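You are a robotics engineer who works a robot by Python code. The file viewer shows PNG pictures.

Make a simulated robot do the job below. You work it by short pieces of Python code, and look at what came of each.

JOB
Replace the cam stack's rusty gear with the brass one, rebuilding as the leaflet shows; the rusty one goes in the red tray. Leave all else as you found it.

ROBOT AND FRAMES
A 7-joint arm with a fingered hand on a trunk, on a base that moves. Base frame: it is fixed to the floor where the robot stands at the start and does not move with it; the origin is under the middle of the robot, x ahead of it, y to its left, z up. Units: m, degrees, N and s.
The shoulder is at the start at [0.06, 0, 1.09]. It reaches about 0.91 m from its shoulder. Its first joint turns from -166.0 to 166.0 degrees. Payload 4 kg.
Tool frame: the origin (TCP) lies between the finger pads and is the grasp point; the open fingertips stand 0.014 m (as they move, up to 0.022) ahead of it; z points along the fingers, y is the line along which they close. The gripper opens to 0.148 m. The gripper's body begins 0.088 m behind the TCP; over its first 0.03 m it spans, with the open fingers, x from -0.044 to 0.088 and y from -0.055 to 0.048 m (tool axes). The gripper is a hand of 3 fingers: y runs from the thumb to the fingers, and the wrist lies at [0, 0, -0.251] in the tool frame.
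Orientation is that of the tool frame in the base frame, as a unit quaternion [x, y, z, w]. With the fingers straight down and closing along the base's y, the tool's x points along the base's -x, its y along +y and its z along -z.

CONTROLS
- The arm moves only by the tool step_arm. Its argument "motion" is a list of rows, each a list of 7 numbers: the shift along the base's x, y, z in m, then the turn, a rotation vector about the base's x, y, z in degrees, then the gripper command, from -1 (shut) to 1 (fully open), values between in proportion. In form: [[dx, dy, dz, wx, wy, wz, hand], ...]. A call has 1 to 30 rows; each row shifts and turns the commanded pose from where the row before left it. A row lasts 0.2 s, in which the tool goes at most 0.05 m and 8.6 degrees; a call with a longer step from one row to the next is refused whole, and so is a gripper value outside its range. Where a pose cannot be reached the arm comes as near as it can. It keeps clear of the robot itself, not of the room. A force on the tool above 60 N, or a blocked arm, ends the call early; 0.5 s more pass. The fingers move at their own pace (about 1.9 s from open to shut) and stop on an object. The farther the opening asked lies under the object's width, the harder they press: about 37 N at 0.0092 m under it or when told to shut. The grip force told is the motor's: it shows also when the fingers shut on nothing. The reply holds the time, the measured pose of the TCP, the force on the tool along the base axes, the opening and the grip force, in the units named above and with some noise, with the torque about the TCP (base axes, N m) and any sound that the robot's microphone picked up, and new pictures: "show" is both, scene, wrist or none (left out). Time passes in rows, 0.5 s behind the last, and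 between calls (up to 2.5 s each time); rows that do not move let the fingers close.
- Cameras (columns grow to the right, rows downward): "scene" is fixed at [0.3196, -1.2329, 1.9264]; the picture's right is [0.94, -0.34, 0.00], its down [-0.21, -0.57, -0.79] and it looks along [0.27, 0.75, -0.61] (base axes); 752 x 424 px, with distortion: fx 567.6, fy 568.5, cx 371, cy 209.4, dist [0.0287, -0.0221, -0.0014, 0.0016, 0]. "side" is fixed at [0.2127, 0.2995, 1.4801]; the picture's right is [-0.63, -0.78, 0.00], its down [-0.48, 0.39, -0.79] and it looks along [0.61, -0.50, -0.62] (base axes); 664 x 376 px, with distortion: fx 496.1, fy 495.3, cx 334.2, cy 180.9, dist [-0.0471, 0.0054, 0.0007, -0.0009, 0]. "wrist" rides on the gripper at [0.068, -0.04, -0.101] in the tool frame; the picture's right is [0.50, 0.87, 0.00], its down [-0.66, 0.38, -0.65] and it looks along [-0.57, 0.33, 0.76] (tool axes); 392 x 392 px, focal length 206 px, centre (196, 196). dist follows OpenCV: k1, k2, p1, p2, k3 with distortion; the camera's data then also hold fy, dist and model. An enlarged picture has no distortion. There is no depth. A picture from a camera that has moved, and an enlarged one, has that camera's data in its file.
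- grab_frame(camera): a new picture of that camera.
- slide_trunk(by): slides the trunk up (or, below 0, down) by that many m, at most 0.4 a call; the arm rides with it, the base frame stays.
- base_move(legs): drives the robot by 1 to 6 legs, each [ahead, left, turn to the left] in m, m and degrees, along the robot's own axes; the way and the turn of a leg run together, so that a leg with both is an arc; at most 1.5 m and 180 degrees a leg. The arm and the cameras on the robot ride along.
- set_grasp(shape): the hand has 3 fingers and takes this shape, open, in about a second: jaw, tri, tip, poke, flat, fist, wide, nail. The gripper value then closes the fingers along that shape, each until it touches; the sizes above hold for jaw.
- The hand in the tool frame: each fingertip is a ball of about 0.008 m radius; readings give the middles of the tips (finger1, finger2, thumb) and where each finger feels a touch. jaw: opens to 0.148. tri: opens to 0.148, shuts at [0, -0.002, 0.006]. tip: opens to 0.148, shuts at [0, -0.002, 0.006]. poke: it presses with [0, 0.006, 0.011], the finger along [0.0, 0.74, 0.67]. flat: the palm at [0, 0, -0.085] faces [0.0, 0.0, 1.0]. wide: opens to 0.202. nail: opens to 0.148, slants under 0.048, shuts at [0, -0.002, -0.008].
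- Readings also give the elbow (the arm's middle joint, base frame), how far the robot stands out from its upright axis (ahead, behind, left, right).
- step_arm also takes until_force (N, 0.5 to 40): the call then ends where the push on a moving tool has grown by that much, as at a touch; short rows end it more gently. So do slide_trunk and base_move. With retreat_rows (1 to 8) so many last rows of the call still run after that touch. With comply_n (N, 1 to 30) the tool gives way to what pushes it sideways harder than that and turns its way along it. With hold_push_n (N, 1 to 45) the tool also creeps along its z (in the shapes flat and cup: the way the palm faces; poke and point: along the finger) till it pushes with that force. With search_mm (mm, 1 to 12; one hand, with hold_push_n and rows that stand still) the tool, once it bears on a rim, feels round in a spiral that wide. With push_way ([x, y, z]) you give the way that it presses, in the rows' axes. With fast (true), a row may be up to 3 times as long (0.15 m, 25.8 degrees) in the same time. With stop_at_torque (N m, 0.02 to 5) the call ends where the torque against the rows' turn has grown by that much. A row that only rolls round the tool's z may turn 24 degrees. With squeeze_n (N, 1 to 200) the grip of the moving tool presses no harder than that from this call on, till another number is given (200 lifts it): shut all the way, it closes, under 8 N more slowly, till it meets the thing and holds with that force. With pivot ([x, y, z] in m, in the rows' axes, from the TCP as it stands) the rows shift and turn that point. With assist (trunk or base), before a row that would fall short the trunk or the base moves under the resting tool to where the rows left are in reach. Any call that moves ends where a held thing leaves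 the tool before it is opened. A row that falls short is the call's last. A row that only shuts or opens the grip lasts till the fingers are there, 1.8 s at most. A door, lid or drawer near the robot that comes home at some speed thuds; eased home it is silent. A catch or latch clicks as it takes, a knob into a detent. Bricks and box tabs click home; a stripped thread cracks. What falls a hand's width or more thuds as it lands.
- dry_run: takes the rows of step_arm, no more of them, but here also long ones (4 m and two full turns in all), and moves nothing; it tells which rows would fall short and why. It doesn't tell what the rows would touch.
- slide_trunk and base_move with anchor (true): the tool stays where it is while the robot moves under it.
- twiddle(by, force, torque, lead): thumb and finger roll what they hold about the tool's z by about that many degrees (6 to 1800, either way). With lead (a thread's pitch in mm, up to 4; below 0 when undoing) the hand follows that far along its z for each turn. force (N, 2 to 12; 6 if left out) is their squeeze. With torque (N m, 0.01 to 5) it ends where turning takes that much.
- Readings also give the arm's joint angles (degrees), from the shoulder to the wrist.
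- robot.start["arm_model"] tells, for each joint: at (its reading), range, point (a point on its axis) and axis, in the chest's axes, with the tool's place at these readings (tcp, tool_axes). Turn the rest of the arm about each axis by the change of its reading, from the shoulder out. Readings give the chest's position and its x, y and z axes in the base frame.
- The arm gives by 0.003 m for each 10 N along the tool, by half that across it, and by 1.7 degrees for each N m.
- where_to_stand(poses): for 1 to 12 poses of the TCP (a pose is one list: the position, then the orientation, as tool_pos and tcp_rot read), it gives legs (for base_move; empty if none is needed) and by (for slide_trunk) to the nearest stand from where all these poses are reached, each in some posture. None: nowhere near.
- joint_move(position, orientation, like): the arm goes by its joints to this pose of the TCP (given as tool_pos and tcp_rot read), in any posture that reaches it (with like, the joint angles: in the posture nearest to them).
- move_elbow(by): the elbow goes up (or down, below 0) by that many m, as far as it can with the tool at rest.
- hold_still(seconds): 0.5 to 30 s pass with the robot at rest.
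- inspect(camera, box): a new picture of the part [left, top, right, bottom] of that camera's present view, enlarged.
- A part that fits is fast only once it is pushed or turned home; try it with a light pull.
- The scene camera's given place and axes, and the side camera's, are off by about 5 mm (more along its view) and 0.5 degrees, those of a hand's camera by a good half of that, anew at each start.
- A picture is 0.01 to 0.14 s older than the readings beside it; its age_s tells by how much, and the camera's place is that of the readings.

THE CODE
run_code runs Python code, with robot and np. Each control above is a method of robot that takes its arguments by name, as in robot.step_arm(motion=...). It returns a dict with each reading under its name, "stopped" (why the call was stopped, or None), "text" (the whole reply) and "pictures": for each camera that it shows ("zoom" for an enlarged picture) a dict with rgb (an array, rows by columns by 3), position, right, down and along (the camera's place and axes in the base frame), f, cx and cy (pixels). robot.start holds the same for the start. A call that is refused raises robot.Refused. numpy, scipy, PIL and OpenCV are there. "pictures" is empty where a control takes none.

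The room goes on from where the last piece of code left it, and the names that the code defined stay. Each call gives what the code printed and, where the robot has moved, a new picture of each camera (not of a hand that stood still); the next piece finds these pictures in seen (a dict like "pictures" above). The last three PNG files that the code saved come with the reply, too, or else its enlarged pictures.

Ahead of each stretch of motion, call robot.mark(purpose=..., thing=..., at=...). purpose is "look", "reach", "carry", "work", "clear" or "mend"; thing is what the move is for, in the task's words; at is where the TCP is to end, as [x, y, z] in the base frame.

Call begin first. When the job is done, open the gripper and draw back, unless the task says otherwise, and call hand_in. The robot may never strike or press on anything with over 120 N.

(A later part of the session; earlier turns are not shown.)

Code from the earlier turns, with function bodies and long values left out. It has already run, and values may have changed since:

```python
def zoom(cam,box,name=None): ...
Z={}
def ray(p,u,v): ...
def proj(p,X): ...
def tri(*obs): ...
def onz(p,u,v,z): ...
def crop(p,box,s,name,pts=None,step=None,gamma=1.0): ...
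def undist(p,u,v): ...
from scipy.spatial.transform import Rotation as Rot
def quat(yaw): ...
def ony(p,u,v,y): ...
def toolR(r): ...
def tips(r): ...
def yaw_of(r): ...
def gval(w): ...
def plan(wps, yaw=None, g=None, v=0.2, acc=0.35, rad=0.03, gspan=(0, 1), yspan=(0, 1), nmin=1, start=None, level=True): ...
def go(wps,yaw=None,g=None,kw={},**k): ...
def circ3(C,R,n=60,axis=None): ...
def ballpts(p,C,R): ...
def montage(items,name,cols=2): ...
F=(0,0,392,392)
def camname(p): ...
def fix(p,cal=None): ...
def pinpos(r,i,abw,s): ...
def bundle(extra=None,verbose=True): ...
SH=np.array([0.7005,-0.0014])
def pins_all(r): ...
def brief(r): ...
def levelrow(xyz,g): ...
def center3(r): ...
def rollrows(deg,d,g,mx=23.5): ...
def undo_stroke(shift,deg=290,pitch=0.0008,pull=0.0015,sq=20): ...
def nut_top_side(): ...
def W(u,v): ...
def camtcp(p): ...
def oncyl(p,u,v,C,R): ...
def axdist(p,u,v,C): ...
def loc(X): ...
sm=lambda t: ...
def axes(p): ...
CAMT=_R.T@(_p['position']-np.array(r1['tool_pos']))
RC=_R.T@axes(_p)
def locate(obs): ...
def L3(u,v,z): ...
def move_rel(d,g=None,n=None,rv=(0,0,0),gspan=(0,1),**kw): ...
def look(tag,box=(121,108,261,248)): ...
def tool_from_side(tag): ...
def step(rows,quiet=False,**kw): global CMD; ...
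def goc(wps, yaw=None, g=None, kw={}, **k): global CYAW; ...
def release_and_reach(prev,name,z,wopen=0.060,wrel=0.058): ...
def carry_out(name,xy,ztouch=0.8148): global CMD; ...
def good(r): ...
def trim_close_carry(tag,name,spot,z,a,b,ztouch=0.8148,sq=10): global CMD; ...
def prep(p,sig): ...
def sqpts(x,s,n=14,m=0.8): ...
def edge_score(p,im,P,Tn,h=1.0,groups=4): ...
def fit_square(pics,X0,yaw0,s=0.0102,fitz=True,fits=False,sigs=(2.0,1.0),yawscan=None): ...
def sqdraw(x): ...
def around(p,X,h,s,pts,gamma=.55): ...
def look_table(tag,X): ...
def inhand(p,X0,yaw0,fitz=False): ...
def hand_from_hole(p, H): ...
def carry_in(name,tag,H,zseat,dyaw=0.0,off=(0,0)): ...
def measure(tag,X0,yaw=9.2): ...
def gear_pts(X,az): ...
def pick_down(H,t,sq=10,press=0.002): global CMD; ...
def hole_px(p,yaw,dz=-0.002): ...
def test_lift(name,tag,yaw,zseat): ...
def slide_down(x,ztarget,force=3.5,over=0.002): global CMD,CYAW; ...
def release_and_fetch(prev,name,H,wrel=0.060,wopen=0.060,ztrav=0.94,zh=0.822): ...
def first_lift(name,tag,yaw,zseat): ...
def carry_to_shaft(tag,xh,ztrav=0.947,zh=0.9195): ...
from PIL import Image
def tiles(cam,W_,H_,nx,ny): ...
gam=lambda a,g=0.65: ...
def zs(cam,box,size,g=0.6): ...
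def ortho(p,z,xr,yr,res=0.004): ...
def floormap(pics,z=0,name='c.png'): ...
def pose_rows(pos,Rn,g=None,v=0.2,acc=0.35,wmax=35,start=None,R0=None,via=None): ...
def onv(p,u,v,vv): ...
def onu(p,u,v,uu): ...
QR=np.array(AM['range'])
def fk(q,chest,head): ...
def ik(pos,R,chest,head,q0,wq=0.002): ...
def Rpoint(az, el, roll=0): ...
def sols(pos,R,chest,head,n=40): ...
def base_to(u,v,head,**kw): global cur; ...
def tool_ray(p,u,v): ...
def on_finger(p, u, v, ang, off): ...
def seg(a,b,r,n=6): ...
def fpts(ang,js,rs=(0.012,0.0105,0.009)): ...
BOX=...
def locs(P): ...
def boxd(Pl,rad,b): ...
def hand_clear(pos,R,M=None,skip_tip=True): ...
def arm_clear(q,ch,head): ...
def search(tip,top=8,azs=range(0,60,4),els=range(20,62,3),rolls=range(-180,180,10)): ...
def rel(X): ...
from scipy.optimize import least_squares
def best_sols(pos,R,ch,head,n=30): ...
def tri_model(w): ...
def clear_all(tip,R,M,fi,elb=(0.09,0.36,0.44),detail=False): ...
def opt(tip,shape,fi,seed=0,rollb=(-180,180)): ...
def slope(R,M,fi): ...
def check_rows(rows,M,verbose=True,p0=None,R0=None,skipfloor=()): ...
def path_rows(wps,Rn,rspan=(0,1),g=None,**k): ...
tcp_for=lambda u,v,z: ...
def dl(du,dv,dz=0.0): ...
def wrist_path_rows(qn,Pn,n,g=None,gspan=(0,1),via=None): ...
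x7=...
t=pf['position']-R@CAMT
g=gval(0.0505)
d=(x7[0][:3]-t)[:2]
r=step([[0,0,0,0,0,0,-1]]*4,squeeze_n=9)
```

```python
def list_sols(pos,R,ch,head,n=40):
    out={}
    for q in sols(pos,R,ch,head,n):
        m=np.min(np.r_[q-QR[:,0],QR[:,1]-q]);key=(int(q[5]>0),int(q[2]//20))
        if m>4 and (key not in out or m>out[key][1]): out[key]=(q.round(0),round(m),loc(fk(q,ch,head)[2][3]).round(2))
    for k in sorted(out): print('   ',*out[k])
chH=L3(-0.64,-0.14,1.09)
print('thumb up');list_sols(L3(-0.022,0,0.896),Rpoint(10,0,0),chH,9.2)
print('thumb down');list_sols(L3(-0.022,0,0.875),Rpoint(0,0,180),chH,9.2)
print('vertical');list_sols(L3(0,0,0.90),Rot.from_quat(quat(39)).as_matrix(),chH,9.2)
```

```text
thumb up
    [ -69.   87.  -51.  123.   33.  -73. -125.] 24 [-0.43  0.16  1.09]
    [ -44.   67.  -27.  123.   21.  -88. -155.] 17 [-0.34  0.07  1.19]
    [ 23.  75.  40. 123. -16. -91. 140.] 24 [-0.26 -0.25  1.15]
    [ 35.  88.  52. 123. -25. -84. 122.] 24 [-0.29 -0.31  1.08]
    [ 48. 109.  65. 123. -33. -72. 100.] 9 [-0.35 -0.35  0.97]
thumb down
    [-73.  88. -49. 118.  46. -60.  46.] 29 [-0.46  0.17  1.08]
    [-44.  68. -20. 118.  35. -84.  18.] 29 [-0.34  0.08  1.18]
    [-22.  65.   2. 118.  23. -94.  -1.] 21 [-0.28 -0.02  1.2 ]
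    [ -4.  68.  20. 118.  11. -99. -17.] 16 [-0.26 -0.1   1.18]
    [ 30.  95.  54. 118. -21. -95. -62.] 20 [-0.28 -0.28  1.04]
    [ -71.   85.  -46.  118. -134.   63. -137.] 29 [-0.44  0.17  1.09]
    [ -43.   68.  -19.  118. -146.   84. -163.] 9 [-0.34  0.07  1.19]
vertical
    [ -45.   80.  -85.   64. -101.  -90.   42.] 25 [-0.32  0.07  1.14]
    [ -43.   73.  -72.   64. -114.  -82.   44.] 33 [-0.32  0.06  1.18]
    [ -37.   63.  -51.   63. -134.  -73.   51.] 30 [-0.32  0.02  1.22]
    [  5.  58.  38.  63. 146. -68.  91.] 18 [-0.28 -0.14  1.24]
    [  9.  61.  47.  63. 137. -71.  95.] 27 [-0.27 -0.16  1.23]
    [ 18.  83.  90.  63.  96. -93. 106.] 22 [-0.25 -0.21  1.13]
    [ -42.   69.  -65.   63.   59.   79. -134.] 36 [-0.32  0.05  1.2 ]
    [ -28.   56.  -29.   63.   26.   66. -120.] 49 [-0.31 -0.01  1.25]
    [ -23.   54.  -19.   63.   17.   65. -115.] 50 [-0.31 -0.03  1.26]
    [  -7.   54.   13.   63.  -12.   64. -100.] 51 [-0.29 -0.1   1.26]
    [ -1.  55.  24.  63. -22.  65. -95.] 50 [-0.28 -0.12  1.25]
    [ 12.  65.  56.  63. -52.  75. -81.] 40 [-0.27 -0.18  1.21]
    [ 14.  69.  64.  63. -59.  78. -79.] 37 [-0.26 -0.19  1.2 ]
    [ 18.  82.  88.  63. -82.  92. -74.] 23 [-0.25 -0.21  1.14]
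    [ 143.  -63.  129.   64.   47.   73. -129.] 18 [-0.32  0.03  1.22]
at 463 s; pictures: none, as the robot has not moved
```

```python
robot.mark(purpose="mend",thing="blue cam (carry it back up to the table)",at=list(L3(0,0,0.90)))
r=step([[0,0,d,0,0,0,-1] for d in (0.002,0.004,0.006,0.008,0.008,0.008,0.006,0.003)]);print(r['fingertips'])
Z['fl12']=zoom('wrist',[106,110,286,290]);a=hole_px(Z['fl12'],-20,dz=0.012);print(a)
if r['width']>0.038 and abs(a[1]-184.5)<4:
    r=base_to(-0.90,0.0,9.2);print(r['fingertips'],loc(r['tool_pos']),loc(r['elbow']))
    Z['fl13']=zoom('wrist',[106,110,286,290]);print(hole_px(Z['fl13'],-35,dz=0.012));crop(Z['fl13'],F,3,'c.png',gamma=.5)
```

```text
t 465.1 pos [0.9536 0.4609 0.0418] yaw -0.2 tilt [ 0.46 -0.34] F [-0.5, -0.6, -0.2] T [0.0, 0.03, 0.02] w 0.0419 gf 8.9 j7 -27.6 | touch: [[0.0195, 0.0104, -0.0089], [-0.02, 0.0101, -0.0079], [0.0002, -0.0234, -0.0086]]
[[0.0249, 0.0137, -0.009], [-0.025, 0.0128, -0.0081], [0.0003, -0.0307, -0.0092]]
[177.4 183.9 -19.8]
t 468.9 pos [0.3857 0.0254 0.0406] yaw -14.6 tilt [ 0.07 -0.36] F [-0.8, 0.2, -0.1] T [-0.04, 0.01, -0.02] w 0.0419 gf 8.8 j7 -27.6 | touch: [[0.0199, 0.0096, -0.0085], [-0.0195, 0.0103, -0.0084], [0.0002, -0.0237, -0.0095]]
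base [-0.1849, -0.1575, 9.7] [-0.899  -0.0125] chest [-0.8993 -0.0083  0.578 ] [0.672, 0.328, 0.328, 0.313]
[[0.0249, 0.0137, -0.009], [-0.025, 0.0128, -0.0081], [0.0003, -0.0307, -0.0092]] [-0.3065  0.0768  0.0406] [-0.5082 -0.0393  0.5216]
[177.3 183.8 -34. ]
at 469 s; pictures: scene, wrist, side, c.png
```

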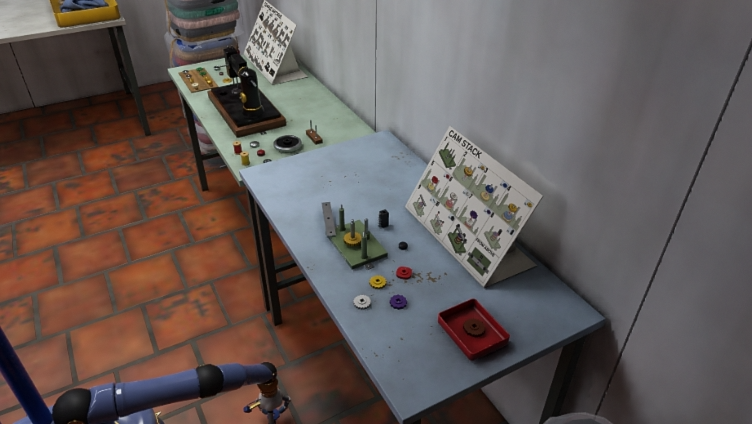

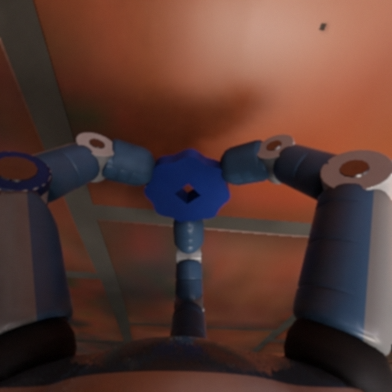

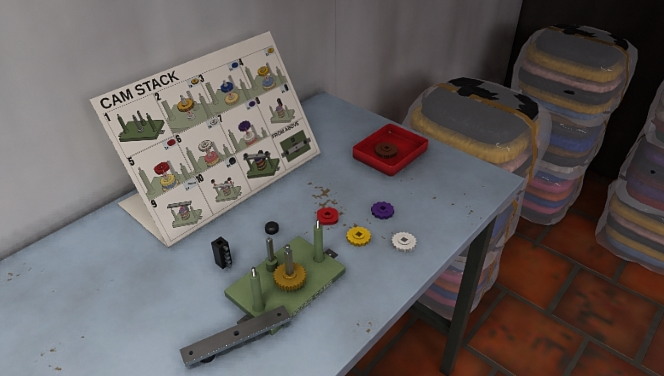

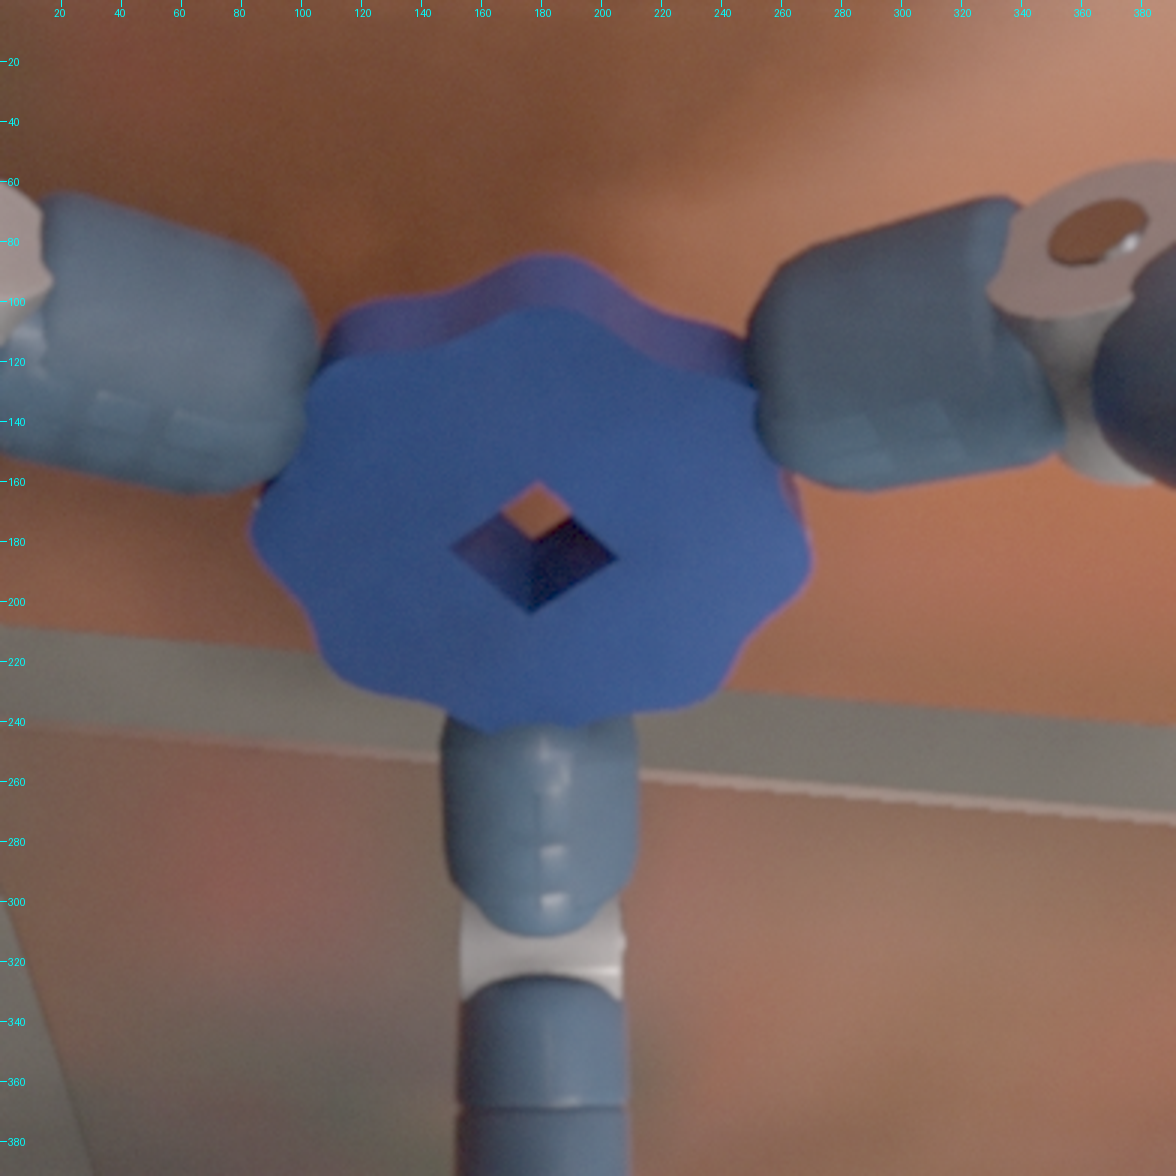

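```python
r=robot.slide_trunk(by=0.4);cur=r;brief(r);print(hole_px(zoom('wrist',[106,110,286,290]),-34,dz=0.012))
if not r['stopped']:
    r=robot.slide_trunk(by=0.11);cur=r;brief(r);print(r['chest position'],r['stands out'],loc(r['tool_pos']))
    Z['fl14']=zoom('wrist',[106,110,286,290]);print(hole_px(Z['fl14'],-34,dz=0.012))
```

```text
t 474.8 pos [0.3875 0.0261 0.4406] yaw -14.6 tilt [ 0.07 -0.36] F [0.3, 0.6, 0.6] T [-0.01, 0.03, 0.01] w 0.0415 gf 8.8 j7 -27.8 | touch: [[0.0195, 0.0093, -0.0092], [-0.0208, 0.0094, -0.0078], [-0.0002, -0.025, -0.0088]]
[175.8 182.1 -34. ]
t 476.8 pos [0.3872 0.0256 0.5516] yaw -14.6 tilt [ 0.07 -0.36] F [-0.4, 0.2, 0.6] T [0.01, -0.01, 0.0] w 0.0414 gf 8.7 j7 -27.7 | touch: [[0.0201, 0.0103, -0.0102], [-0.021, 0.0091, -0.0075], [0.0, -0.0239, -0.0096]]
[-0.184, -0.1532, 1.0878] [0.672, 0.328, 0.328, 0.313] [-0.305   0.0767  0.5516]
[175.5 183.5 -35. ]
at 477 s; pictures: scene, wrist, side, 659_zoom.png, 661_zoom.png
```

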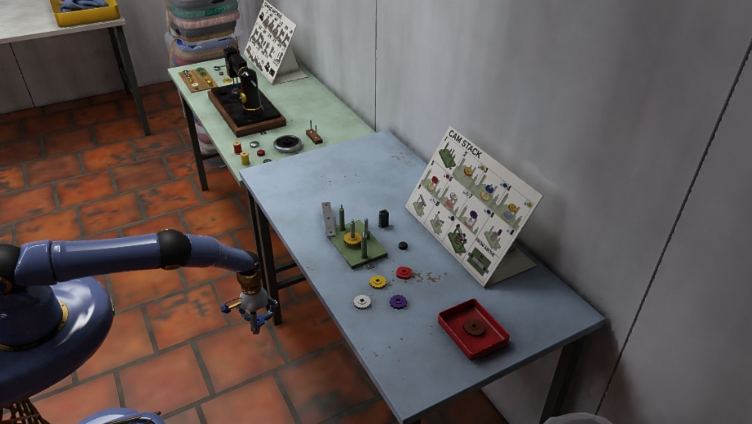

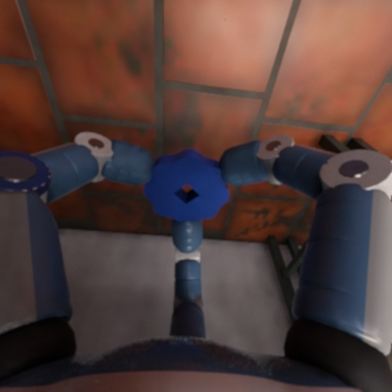

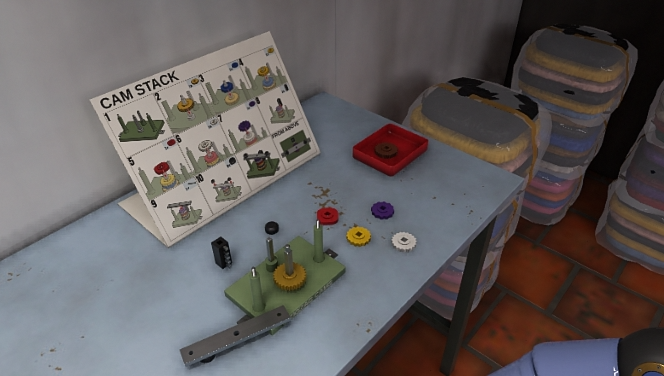

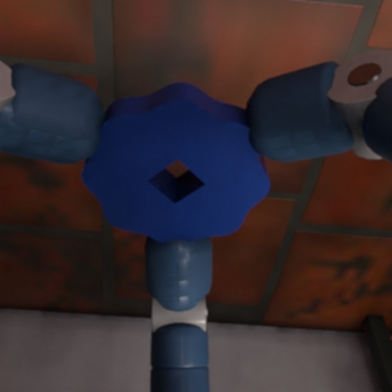

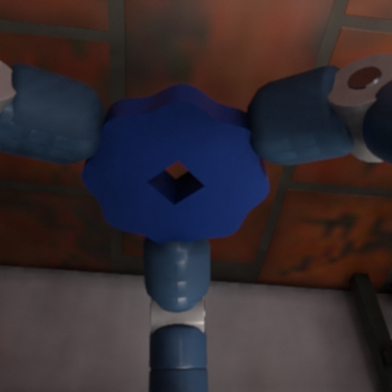

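```python
def side_by_side(ps,name='c.png',box=(40,60,350,330),s=2.3,g=.5):
    ims=[np.array(Image.fromarray(gam(p['rgb'],g)).crop(box).resize((int((box[2]-box[0])*s),int((box[3]-box[1])*s)),Image.BICUBIC)) for p in ps]
    Image.fromarray(np.hstack(ims)).save(name)
side_by_side([Z['fl13'],Z['fl14']]);print(cur['fingertips'],cur['touch'])
```

```text
[[0.025, 0.013, -0.0091], [-0.026, 0.0118, -0.0082], [0.0002, -0.0304, -0.0088]] [[0.0201, 0.0103, -0.0102], [-0.021, 0.0091, -0.0075], [0.0, -0.0239, -0.0096]]
at 477 s; pictures: c.png
```

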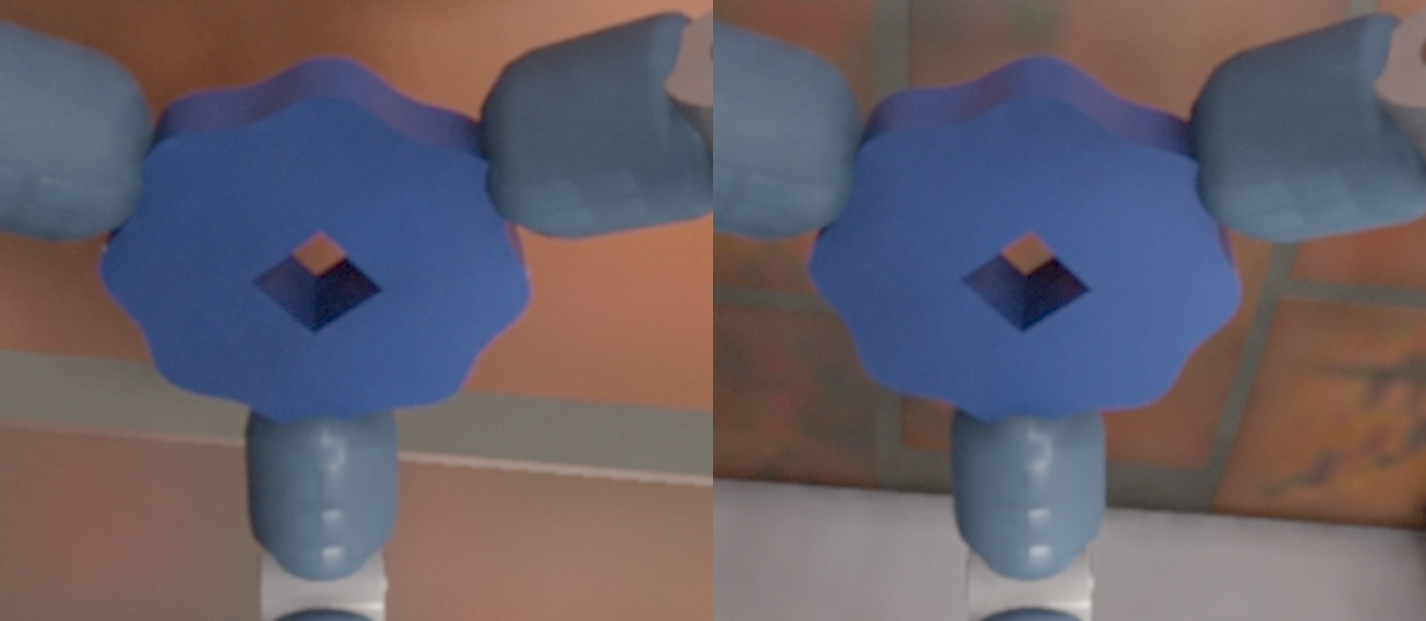

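```python
rows=plan([L3(-0.31,0.09,0.955)],-15.5,None,v=0.16,acc=0.25)
d=robot.dry_run(motion=[[float(x) for x in r_] for r_ in rows]);print(d['text'])
r=step(rows);print(r['fingertips'],r['joint angles']);Z['fl15']=zoom('wrist',[106,110,286,290]);a=hole_px(Z['fl15'],-35,dz=0.012);print(a)
if not r['stopped'] and abs(a[1]-183.5)<3:
    r=base_to(-0.64,-0.14,9.2);print(r['fingertips'],loc(r['tool_pos']))
    Z['fl16']=zoom('wrist',[106,110,286,290]);print(hole_px(Z['fl16'],-35,dz=0.012));side_by_side([Z['fl14'],Z['fl16']])
```

```text
every row is in reach
fingertips at the last pose, as now bent (base frame): [[0.358, 0.057, 0.964], [0.406, 0.042, 0.963], [0.37, 0.008, 0.964]]
t 481.0 pos [0.3786 0.039  0.9544] yaw -15.5 tilt [ 0.31 -0.27] F [0.2, 0.2, -2.5] T [-0.01, -0.01, -0.03] w 0.0414 gf 8.7 j7 -29.1 | touch: [[0.0193, 0.0099, -0.0091], [-0.0215, 0.0093, -0.0091], [0.0, -0.0251, -0.0094]]
[[0.0254, 0.012, -0.0088], [-0.0244, 0.0115, -0.0078], [0.0002, -0.0305, -0.0083]] [20.5, 48.5, 51.8, 81.0, -39.4, 69.3, -29.1]
[175.5 183.  -36.1]
t 483.6 pos [ 0.6578 -0.0511  0.9547] yaw -16.2 tilt [ 0.19 -0.26] F [0.1, -0.2, 0.3] T [0.01, 0.03, 0.0] w 0.0414 gf 9.5 j7 -29.1 | touch: [[0.0203, 0.0099, -0.0083], [-0.0211, 0.0087, -0.0088], [-0.0005, -0.0252, -0.0083]]
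base [0.0897, -0.2393, 8.8] [-0.641  -0.1372] chest [-0.6397 -0.1367  1.0872] [0.667, 0.331, 0.329, 0.295]
[[0.0254, 0.012, -0.0088], [-0.0244, 0.0115, -0.0078], [0.0002, -0.0305, -0.0083]] [-0.0501 -0.0422  0.9547]
[175.6 182.8 -36.8]
at 484 s; pictures: scene, wrist, side, c.png
```

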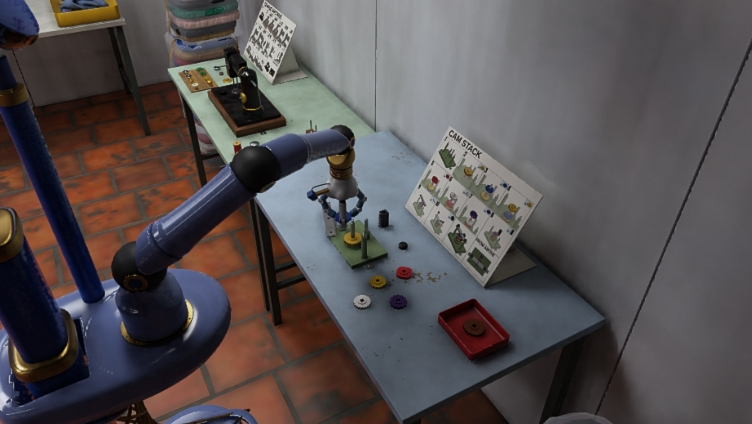

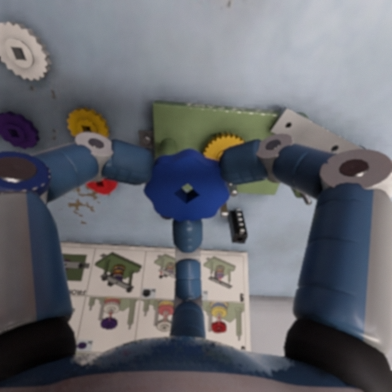

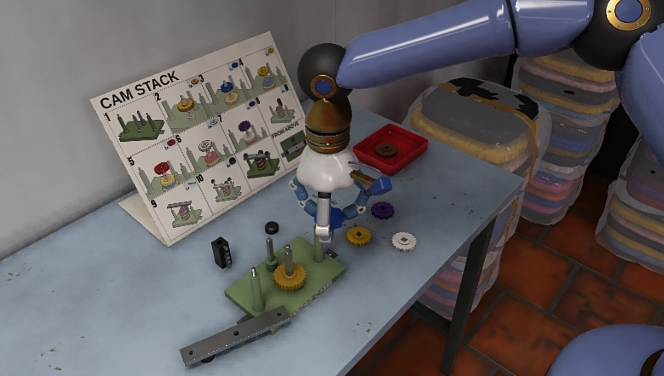

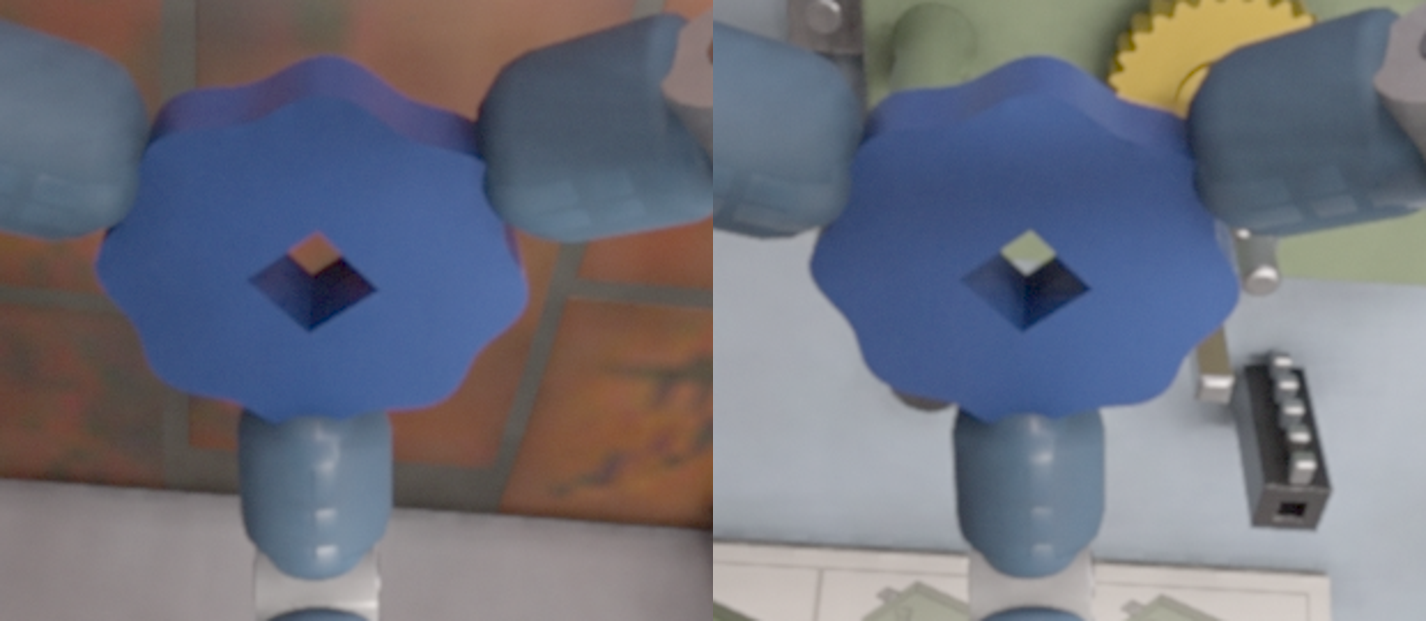

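```python
def hole_in_tool(p,yaw,dz):
    p=fix(p);R=axes(p)@RC.T;t=p['position']-R@CAMT
    c=max((fit_square([p],t+[dx,dy,dz],yaw,s=0.01035,fitz=False,sigs=(4.,2.,1.)) for dx in (-.0015,.0015) for dy in (-.0015,.0015)),key=lambda a:a[1])[0]
    return R.T@(c[:3]-t),c[3]
ht,hy=hole_in_tool(Z['fl16'],-36.8,0.012);print(ht,hy)
yawN=yaw_of(cur)+(54.2-180-hy);print(yawN)
off=Rot.from_quat(quat(yawN)).apply(ht);tgt=np.r_[SH-off[:2]+[0.0003,0.001],0.9085]
robot.mark(purpose="mend",thing="blue cam (rest it on the shaft's tip to turn it over)",at=[tgt[0],tgt[1],0.889])
r=go([np.r_[tgt[:2],0.945],tgt],yaw=yawN,v=0.08,acc=0.15,rad=0.02,yspan=(0,0.8));CMD=tgt.copy();CYAW=yawN;print(r['fingertips'],r['joint angles'])
x,xw=measure('bl6',np.r_[SH,0.9205],yaw=54.2)
```

```text
[-0.0005 -0.002  -0.012 ] -36.83549166821834
-105.17653564340499
t 488.2 pos [ 0.701  -0.0003  0.9092] yaw -104.8 tilt [ 0.23 -0.11] F [-0.3, -0.7, -0.2] T [-0.01, 0.0, 0.0] w 0.0417 gf 8.8 j7 51.6 | touch: [[0.0198, 0.0099, -0.0092], [-0.0201, 0.0099, -0.0077], [0.0, -0.024, -0.0076]]
[[0.0257, 0.0134, -0.0089], [-0.024, 0.0134, -0.0084], [0.0002, -0.0305, -0.0083]] [2.0, 55.7, 31.0, 63.0, -27.4, 67.8, 51.6]
hole [ 0.0012 -0.0011  0.9201] yaw 55.5 score 3.82
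wrist yaw 54.3 offset [-0.0002 -0.0008]
at 488 s; pictures: scene, wrist, side, a.png, c.png
```

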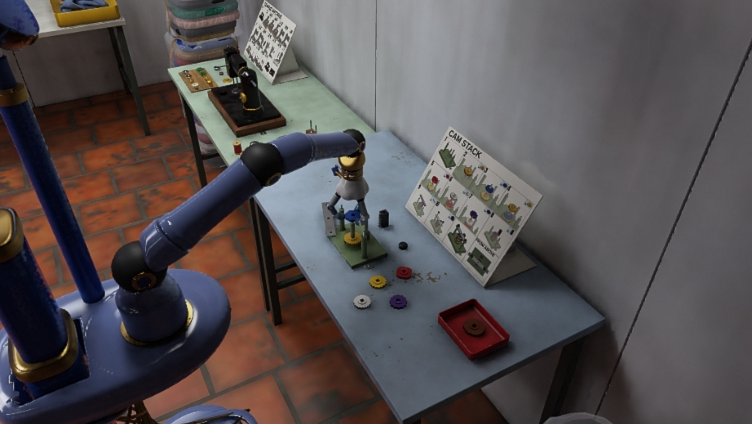

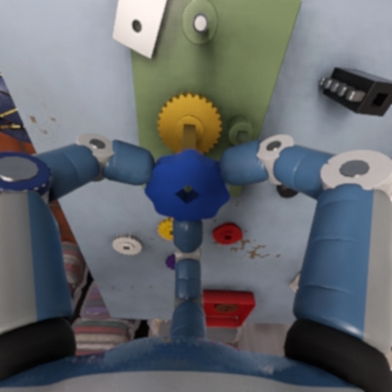

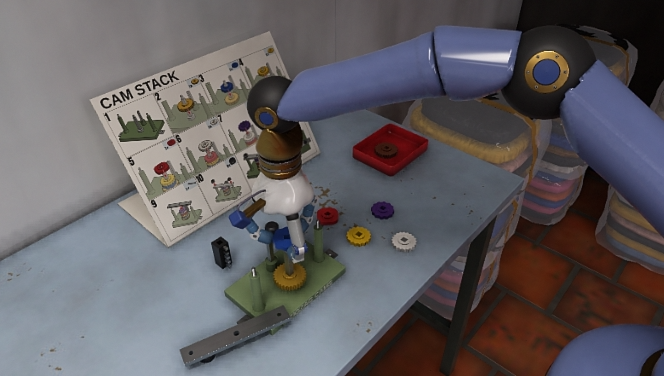

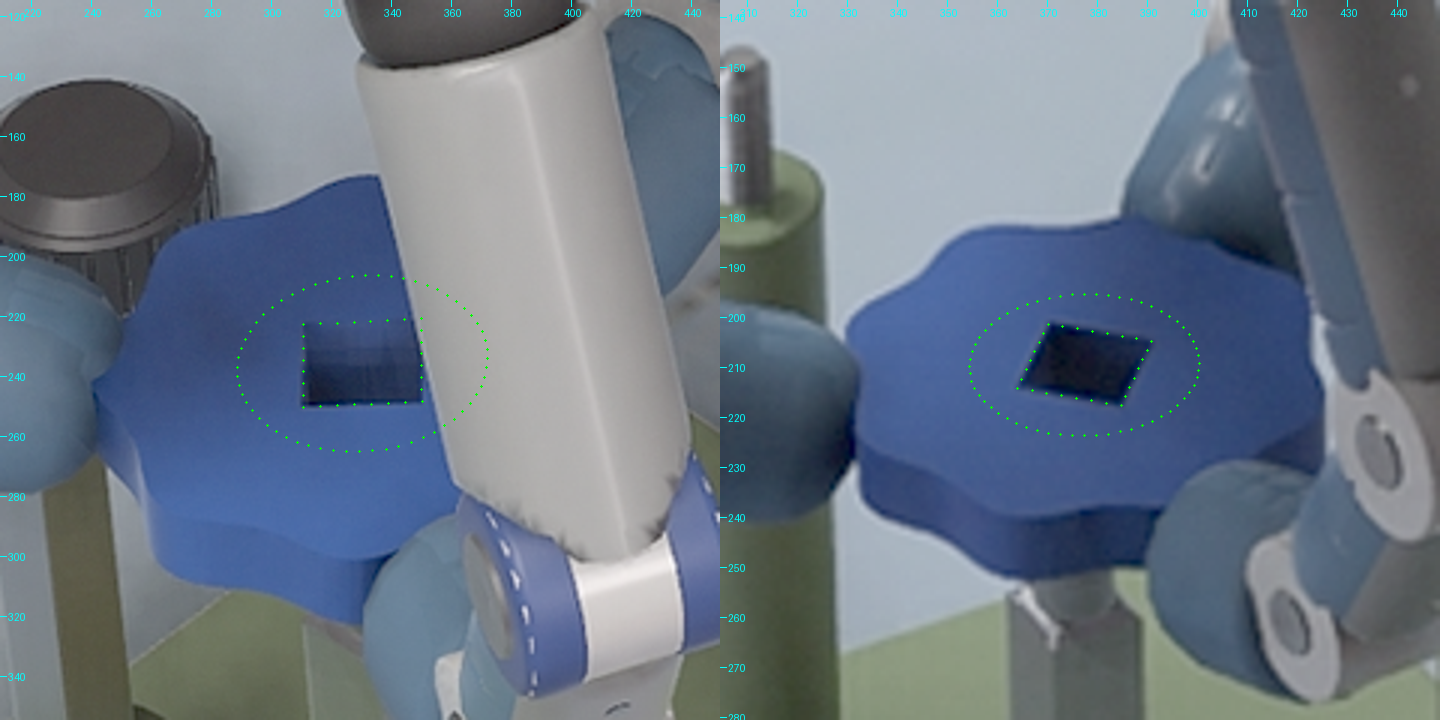

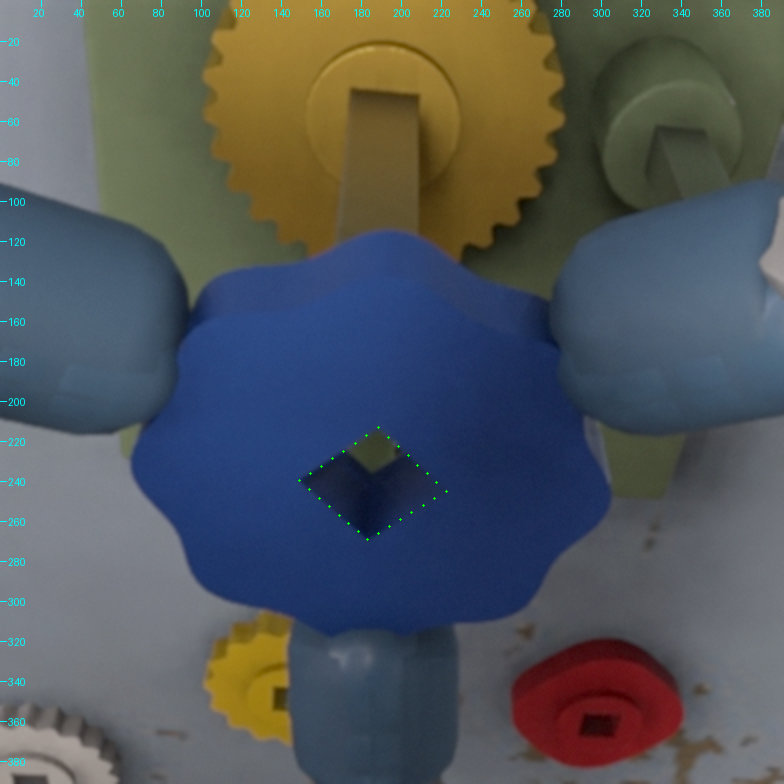

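```python
d=SH-x[:2]
rows=[[*(d*0.6),-0.001,0,0,-0.4,-1],[*(d*0.4),-0.002,0,0,-0.3,-1]]+[[0,0,-0.003,0,0,0,-1]]*4+[[0,0,-0.002,0,0,0,-1]]*4
r=step(rows,until_force=3);CYAW-=0.7;print(r['fingertips'])
x,xw=measure('bl7',np.r_[SH,0.901],yaw=54.2)
```

```text
t 490.7 pos [0.6998 0.0003 0.8905] yaw -105.7 tilt [0. 0.] F [0.0, -0.1, 0.3] T [-0.04, 0.04, 0.0] w 0.0417 gf 8.7 j7 52.8 STOP stopped in row 10: the force on the tool changed by as much as was asked; the commanded pose now lies on the row's line, as far along as the tool got | touch: [[0.0208, 0.0102, -0.0081], [-0.0195, 0.0098, -0.0087], [0.0001, -0.0238, -0.0086]]
[[0.0257, 0.0132, -0.0082], [-0.0255, 0.0132, -0.0087], [-0.0001, -0.0288, -0.0093]]
hole [0.0005 0.0006 0.9021] yaw 55.9 score 3.62
wrist yaw 54.8 offset [-0.0014 -0.0002]
at 491 s; pictures: scene, wrist, side, a.png, c.png
```

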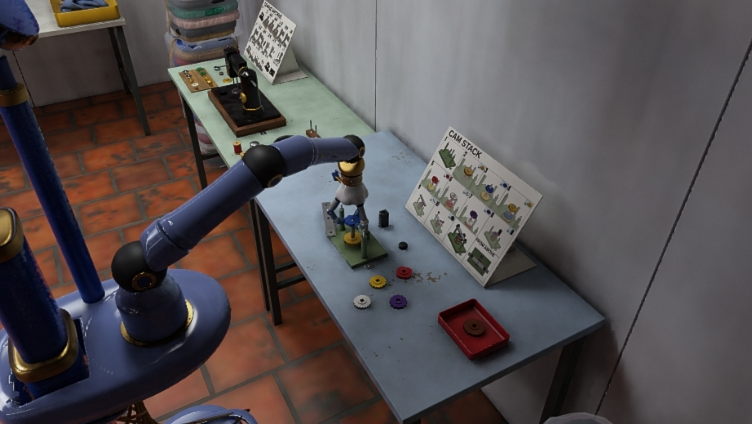

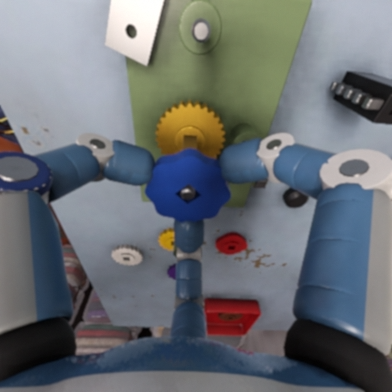

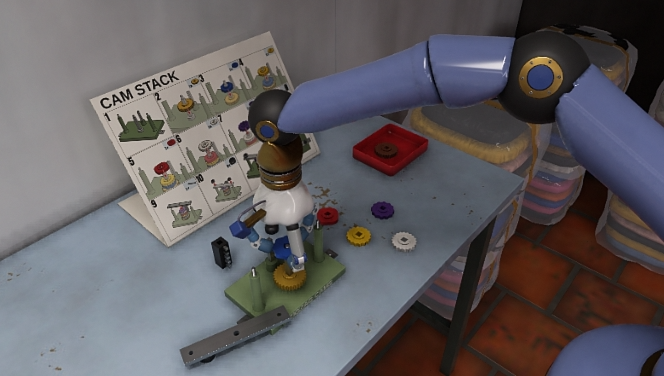

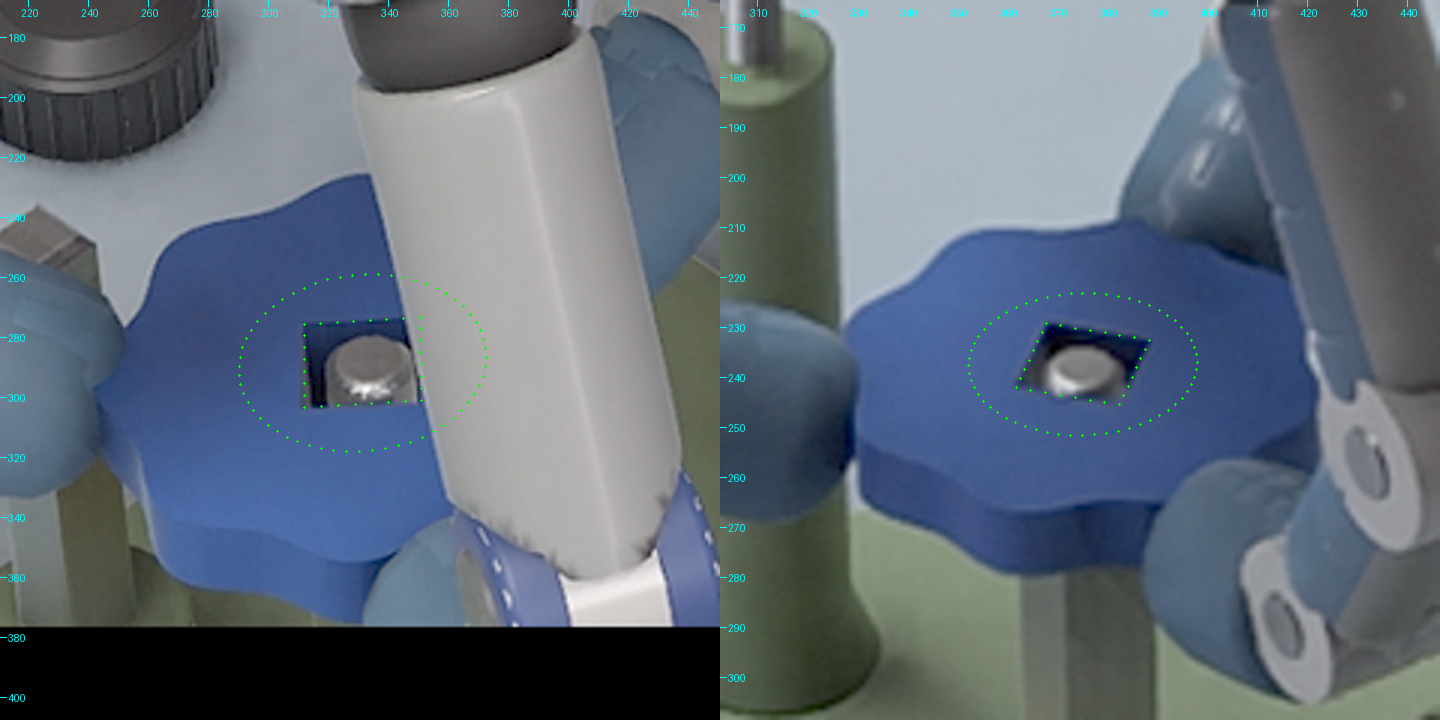

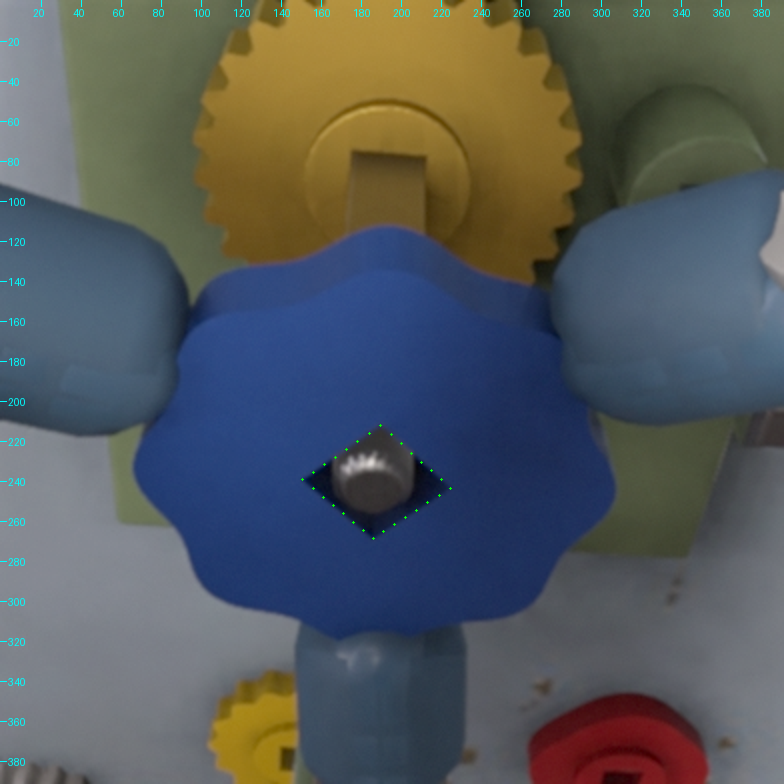

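```python
robot.mark(purpose="mend",thing="blue cam (let go, to grip it by its faces)",at=list(L3(-0.015,-0.006,0.898)))
r=step([[0,0,0,0,0,0,gval(0.052)]]);print(r['fingertips'])
r=go([np.array(r['tool_pos'])+[0,0,0.045],L3(-0.04,-0.017,0.965)],v=0.1,acc=0.2,rad=0.02)
r=robot.set_grasp(shape='tri');cur=r;G=1.0;brief(r)
Z['bl8s']=zoom('side',[232,208,342,270]);Z['bl8c']=zoom('scene',[290,190,415,260])
ps,pc=fix(Z['bl8s']),fix(Z['bl8c'])
x8=fit_square([ps,pc],x[:3],55,s=0.01035,sigs=(2.0,0.8));print(loc(x8[0][:3]),x8)
montage([around(ps,x8[0][:3],120,3,sqdraw(x8[0])),around(pc,x8[0][:3],72,5,sqdraw(x8[0]))],'a.png')
BOX.update({'pilR':[[-0.009,-0.081,0.8],[0.009,-0.063,0.91]],'pilL':[[-0.009,0.063,0.8],[0.009,0.081,0.91]],'post':[[0.042,-0.004,0.8],[0.05,0.004,0.887]],'shaft':[[-0.0048,-0.0048,0.8],[0.0048,0.0048,0.9025]],'plate':[[-0.052,-0.102,0.8],[0.08,0.102,0.815]],'gear':[[-0.0275,-0.0275,0.8],[0.0275,0.0275,0.836]],'bridge':[[-0.06,0.05,0.8],[0.03,0.22,0.824]]})
BL=np.array([b[0] for b in BOX.values()]);BH=np.array([b[1] for b in BOX.values()]);BN=list(BOX)
ch=cur['chest position'];hd=cur['robot x, y, heading'][2]
AZ=23.0;fwd=np.r_[np.cos(np.radians(AZ+9.2)),np.sin(np.radians(AZ+9.2)),0]
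Pn=np.r_[SH,0.925]-fwd*0.085;Rn=Rpoint(AZ,0,0)
qn,e=ik(Pn,Rn,ch,hd,np.array([25,75,42,123,-25,-85,128.]));print(qn.round(0),e,cur['joint angles'])
rows,qs=wrist_path_rows(qn,Pn,30,g=gval(0.034),gspan=(0.1,0.7),via=[-0.01,0,0.025]);print(qs[::4].round(0),max(np.linalg.norm(r_[3:6]) for r_ in rows))
check_rows(rows,tri_model(0.1))
```

```text
t 492.1 pos [ 0.7018 -0.0003  0.8918] yaw -105.7 tilt [0. 0.] F [0.17, 0.12, 0.37] T [0.01, -0.05, 0.0] w 0.0517 gf 0.1 j7 52.8
[[0.0299, 0.0173, -0.0055], [-0.0293, 0.0155, -0.0065], [0.0004, -0.0343, -0.0061]]
t 494.2 pos [ 0.6624 -0.0249  0.9644] yaw -105.8 tilt [ 0.16 -0.02] F [-1.5, -0.5, -1.1] T [0.0, 0.0, -0.01] w 0.0517 gf 0.2 j7 52.1
t 495.1 pos [ 0.6625 -0.0249  0.9641] yaw -105.7 tilt [0. 0.] F [-0.1, 0.5, -0.3] T [0.0, 0.01, 0.0] w 0.1394 gf 0.0 j7 52.1
[-0.0001  0.0009  0.9022] (array([ 0.7003, -0.0005,  0.9022, 55.8818,  0.0103]), np.float64(3.84440541267395))
[ 40.  68.  38. 136. -37. -80. 142.] 0.000530141690784585 [6.4, 43.7, 31.9, 75.6, -23.4, 67.0, 52.1]
[[  7.  43.  32.  76. -23.  67.  52.]
 [ 10.  38.  33.  86. -24.  56.  59.]
 [ 16.  29.  36. 103. -26.  35.  71.]
 [ 25.  23.  38. 120. -29.   8.  88.]
 [ 36.  28.  42. 131. -32. -21. 106.]
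 [ 44.  46.  44. 137. -34. -48. 122.]
 [ 42.  61.  40. 137. -36. -69. 135.]
 [ 40.  68.  38. 136. -37. -80. 141.]] 10.22700350808401
{'pilR': (0.0317, 24, 27)} end q [ 63.  95.  58. 136. -39. -58. 110.] TCP [-0.0782 -0.0332  0.925 ]
at 495 s; pictures: scene, wrist, side, a.png
```

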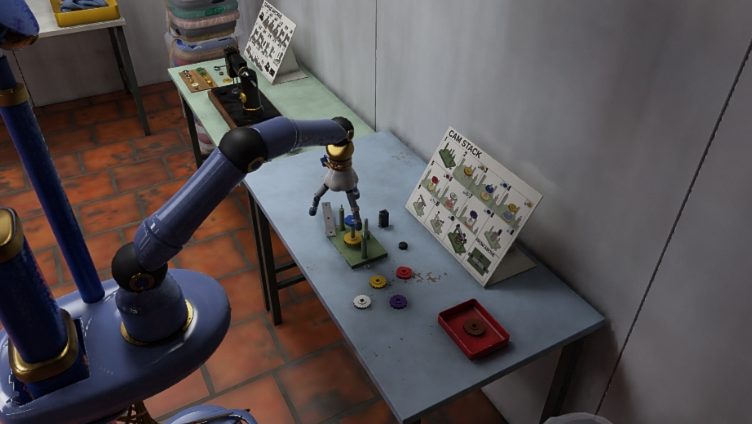

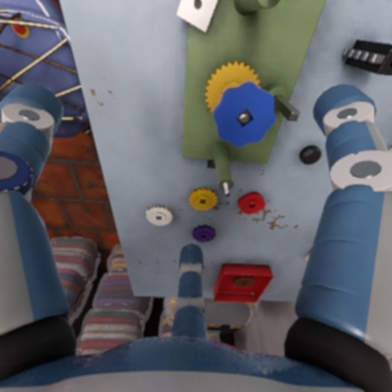

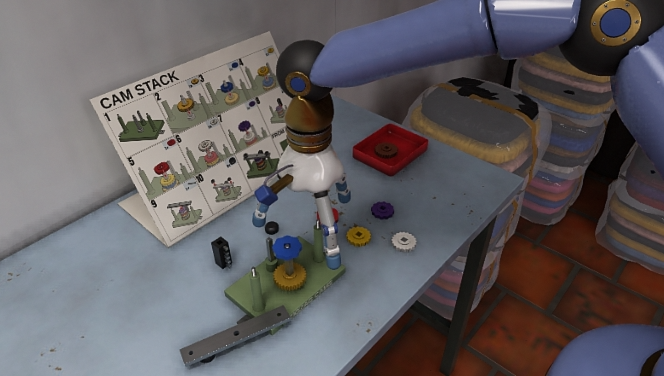

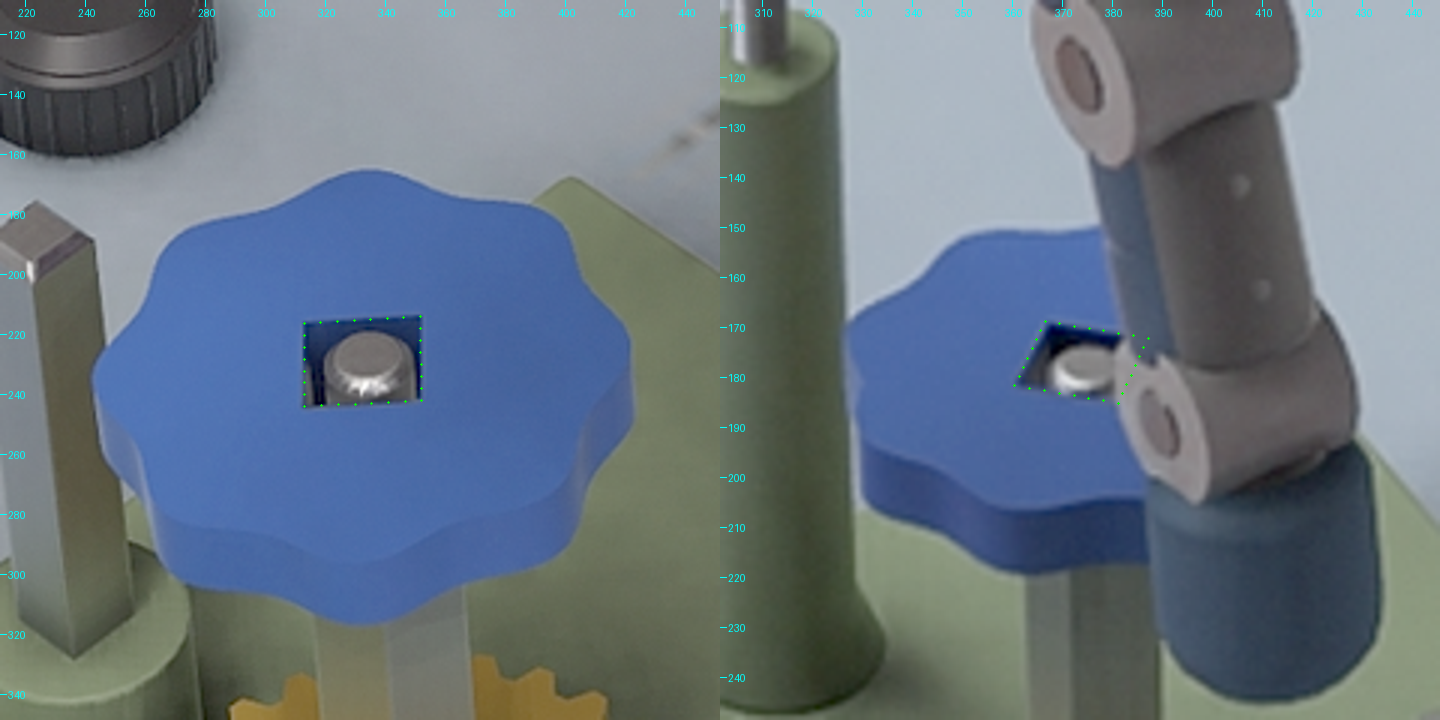

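```python
def trap(n,k):
    w=np.minimum(np.minimum((np.arange(n)+0.5)/k,(n-np.arange(n)-0.5)/k),1);return np.r_[0,np.cumsum(w)/w.sum()]
def wrist_path_rows(qn,Pn,n,g=None,gspan=(0,1),via=None,k=4):
    ch=cur['chest position'];hd=cur['robot x, y, heading'][2];q0=np.array(cur['joint angles'],float);p0,R0,_=fk(q0,ch,hd)
    off=np.array(cur['tool_pos'])-p0;Pn=np.array(Pn)-off;rows=[];pp,Rp=p0,R0;qs=[];g=G if g is None else g;S_=trap(n,k)
    for i in range(1,n+1):
        t=i/n;s=S_[i];ql=q0+(qn-q0)*s;pt=p0+(Pn-p0)*s+(0 if via is None else np.array(via)*4*s*(1-s))
        o=least_squares(lambda y:np.r_[(fk(np.r_[y,ql[4:]],ch,hd)[0]-pt)*100,(y-ql[:4])*0.002],ql[:4]);q=np.r_[o.x,ql[4:]];qs.append(q)
        p,R,_=fk(q,ch,hd);rows.append([*(p-pp),*Rot.from_matrix(R@Rp.T).as_rotvec(degrees=True),G+(g-G)*np.clip((t-gspan[0])/(gspan[1]-gspan[0]),0,1)]);pp,Rp=p,R
    return [[float(x) for x in r_] for r_ in rows],np.array(qs)
BOX['cam']=[[-0.0235,-0.0235,0.891],[0.0235,0.0235,0.9025]];BL=np.array([b[0] for b in BOX.values()]);BH=np.array([b[1] for b in BOX.values()]);BN=list(BOX)
AZ=23.35;fwd=np.r_[np.cos(np.radians(AZ+9.2)),np.sin(np.radians(AZ+9.2)),0];CC=np.r_[x8[0][:2],0.898]
Pn=CC-fwd*0.065+[0,0,0.0035];Rn=Rpoint(AZ,0,0)
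qn,e=ik(Pn,Rn,ch,hd,np.array([40,75,42,130,-35,-80,135.]));print(qn.round(0),e)
rows,qs=wrist_path_rows(qn,Pn,30,g=gval(0.034),gspan=(0.05,0.55),via=[-0.02,-0.01,0.03]);mx=max(np.linalg.norm(r_[3:6]) for r_ in rows);print(mx)
check_rows(rows,tri_model(0.06));d=robot.dry_run(motion=rows);print(d['text'])
if mx<8.55 and 'every row is in reach' in d['text']:
    r=step(rows);CMD=Pn.copy();print(r['fingertips'],r['joint angles'],loc(r['elbow']),loc(r['tool_pos']))
    print('attitude error',(Rot.from_quat(r['tcp_rot'])*Rot.from_matrix(Rn).inv()).as_rotvec(degrees=True))
    Z['bl9s']=zoom('side',[222,205,382,295],'a.png');Z['bl9c']=zoom('scene',[280,180,420,259],'b.png');Z['bl9w']=zoom('wrist',[96,60,296,260]);crop(Z['bl9w'],F,2,'c.png',gamma=.7)
```

```text
[ 40.  75.  40. 130. -39. -76. 139.] 0.00016502759661283747
8.939288611309728
{'pilR': (0.0248, 29, 27), 'cam': (0.0263, 29, 27)} end q [ 63. 104.  60. 130. -41. -51. 106.] TCP [-0.0598 -0.0249  0.9015]
every row is in reach
fingertips at the last pose, as now bent (base frame): [[0.689, -0.092, 0.861], [0.614, 0.026, 0.86], [0.65, -0.032, 0.984]]
at 495 s; pictures: scene, wrist, side
```

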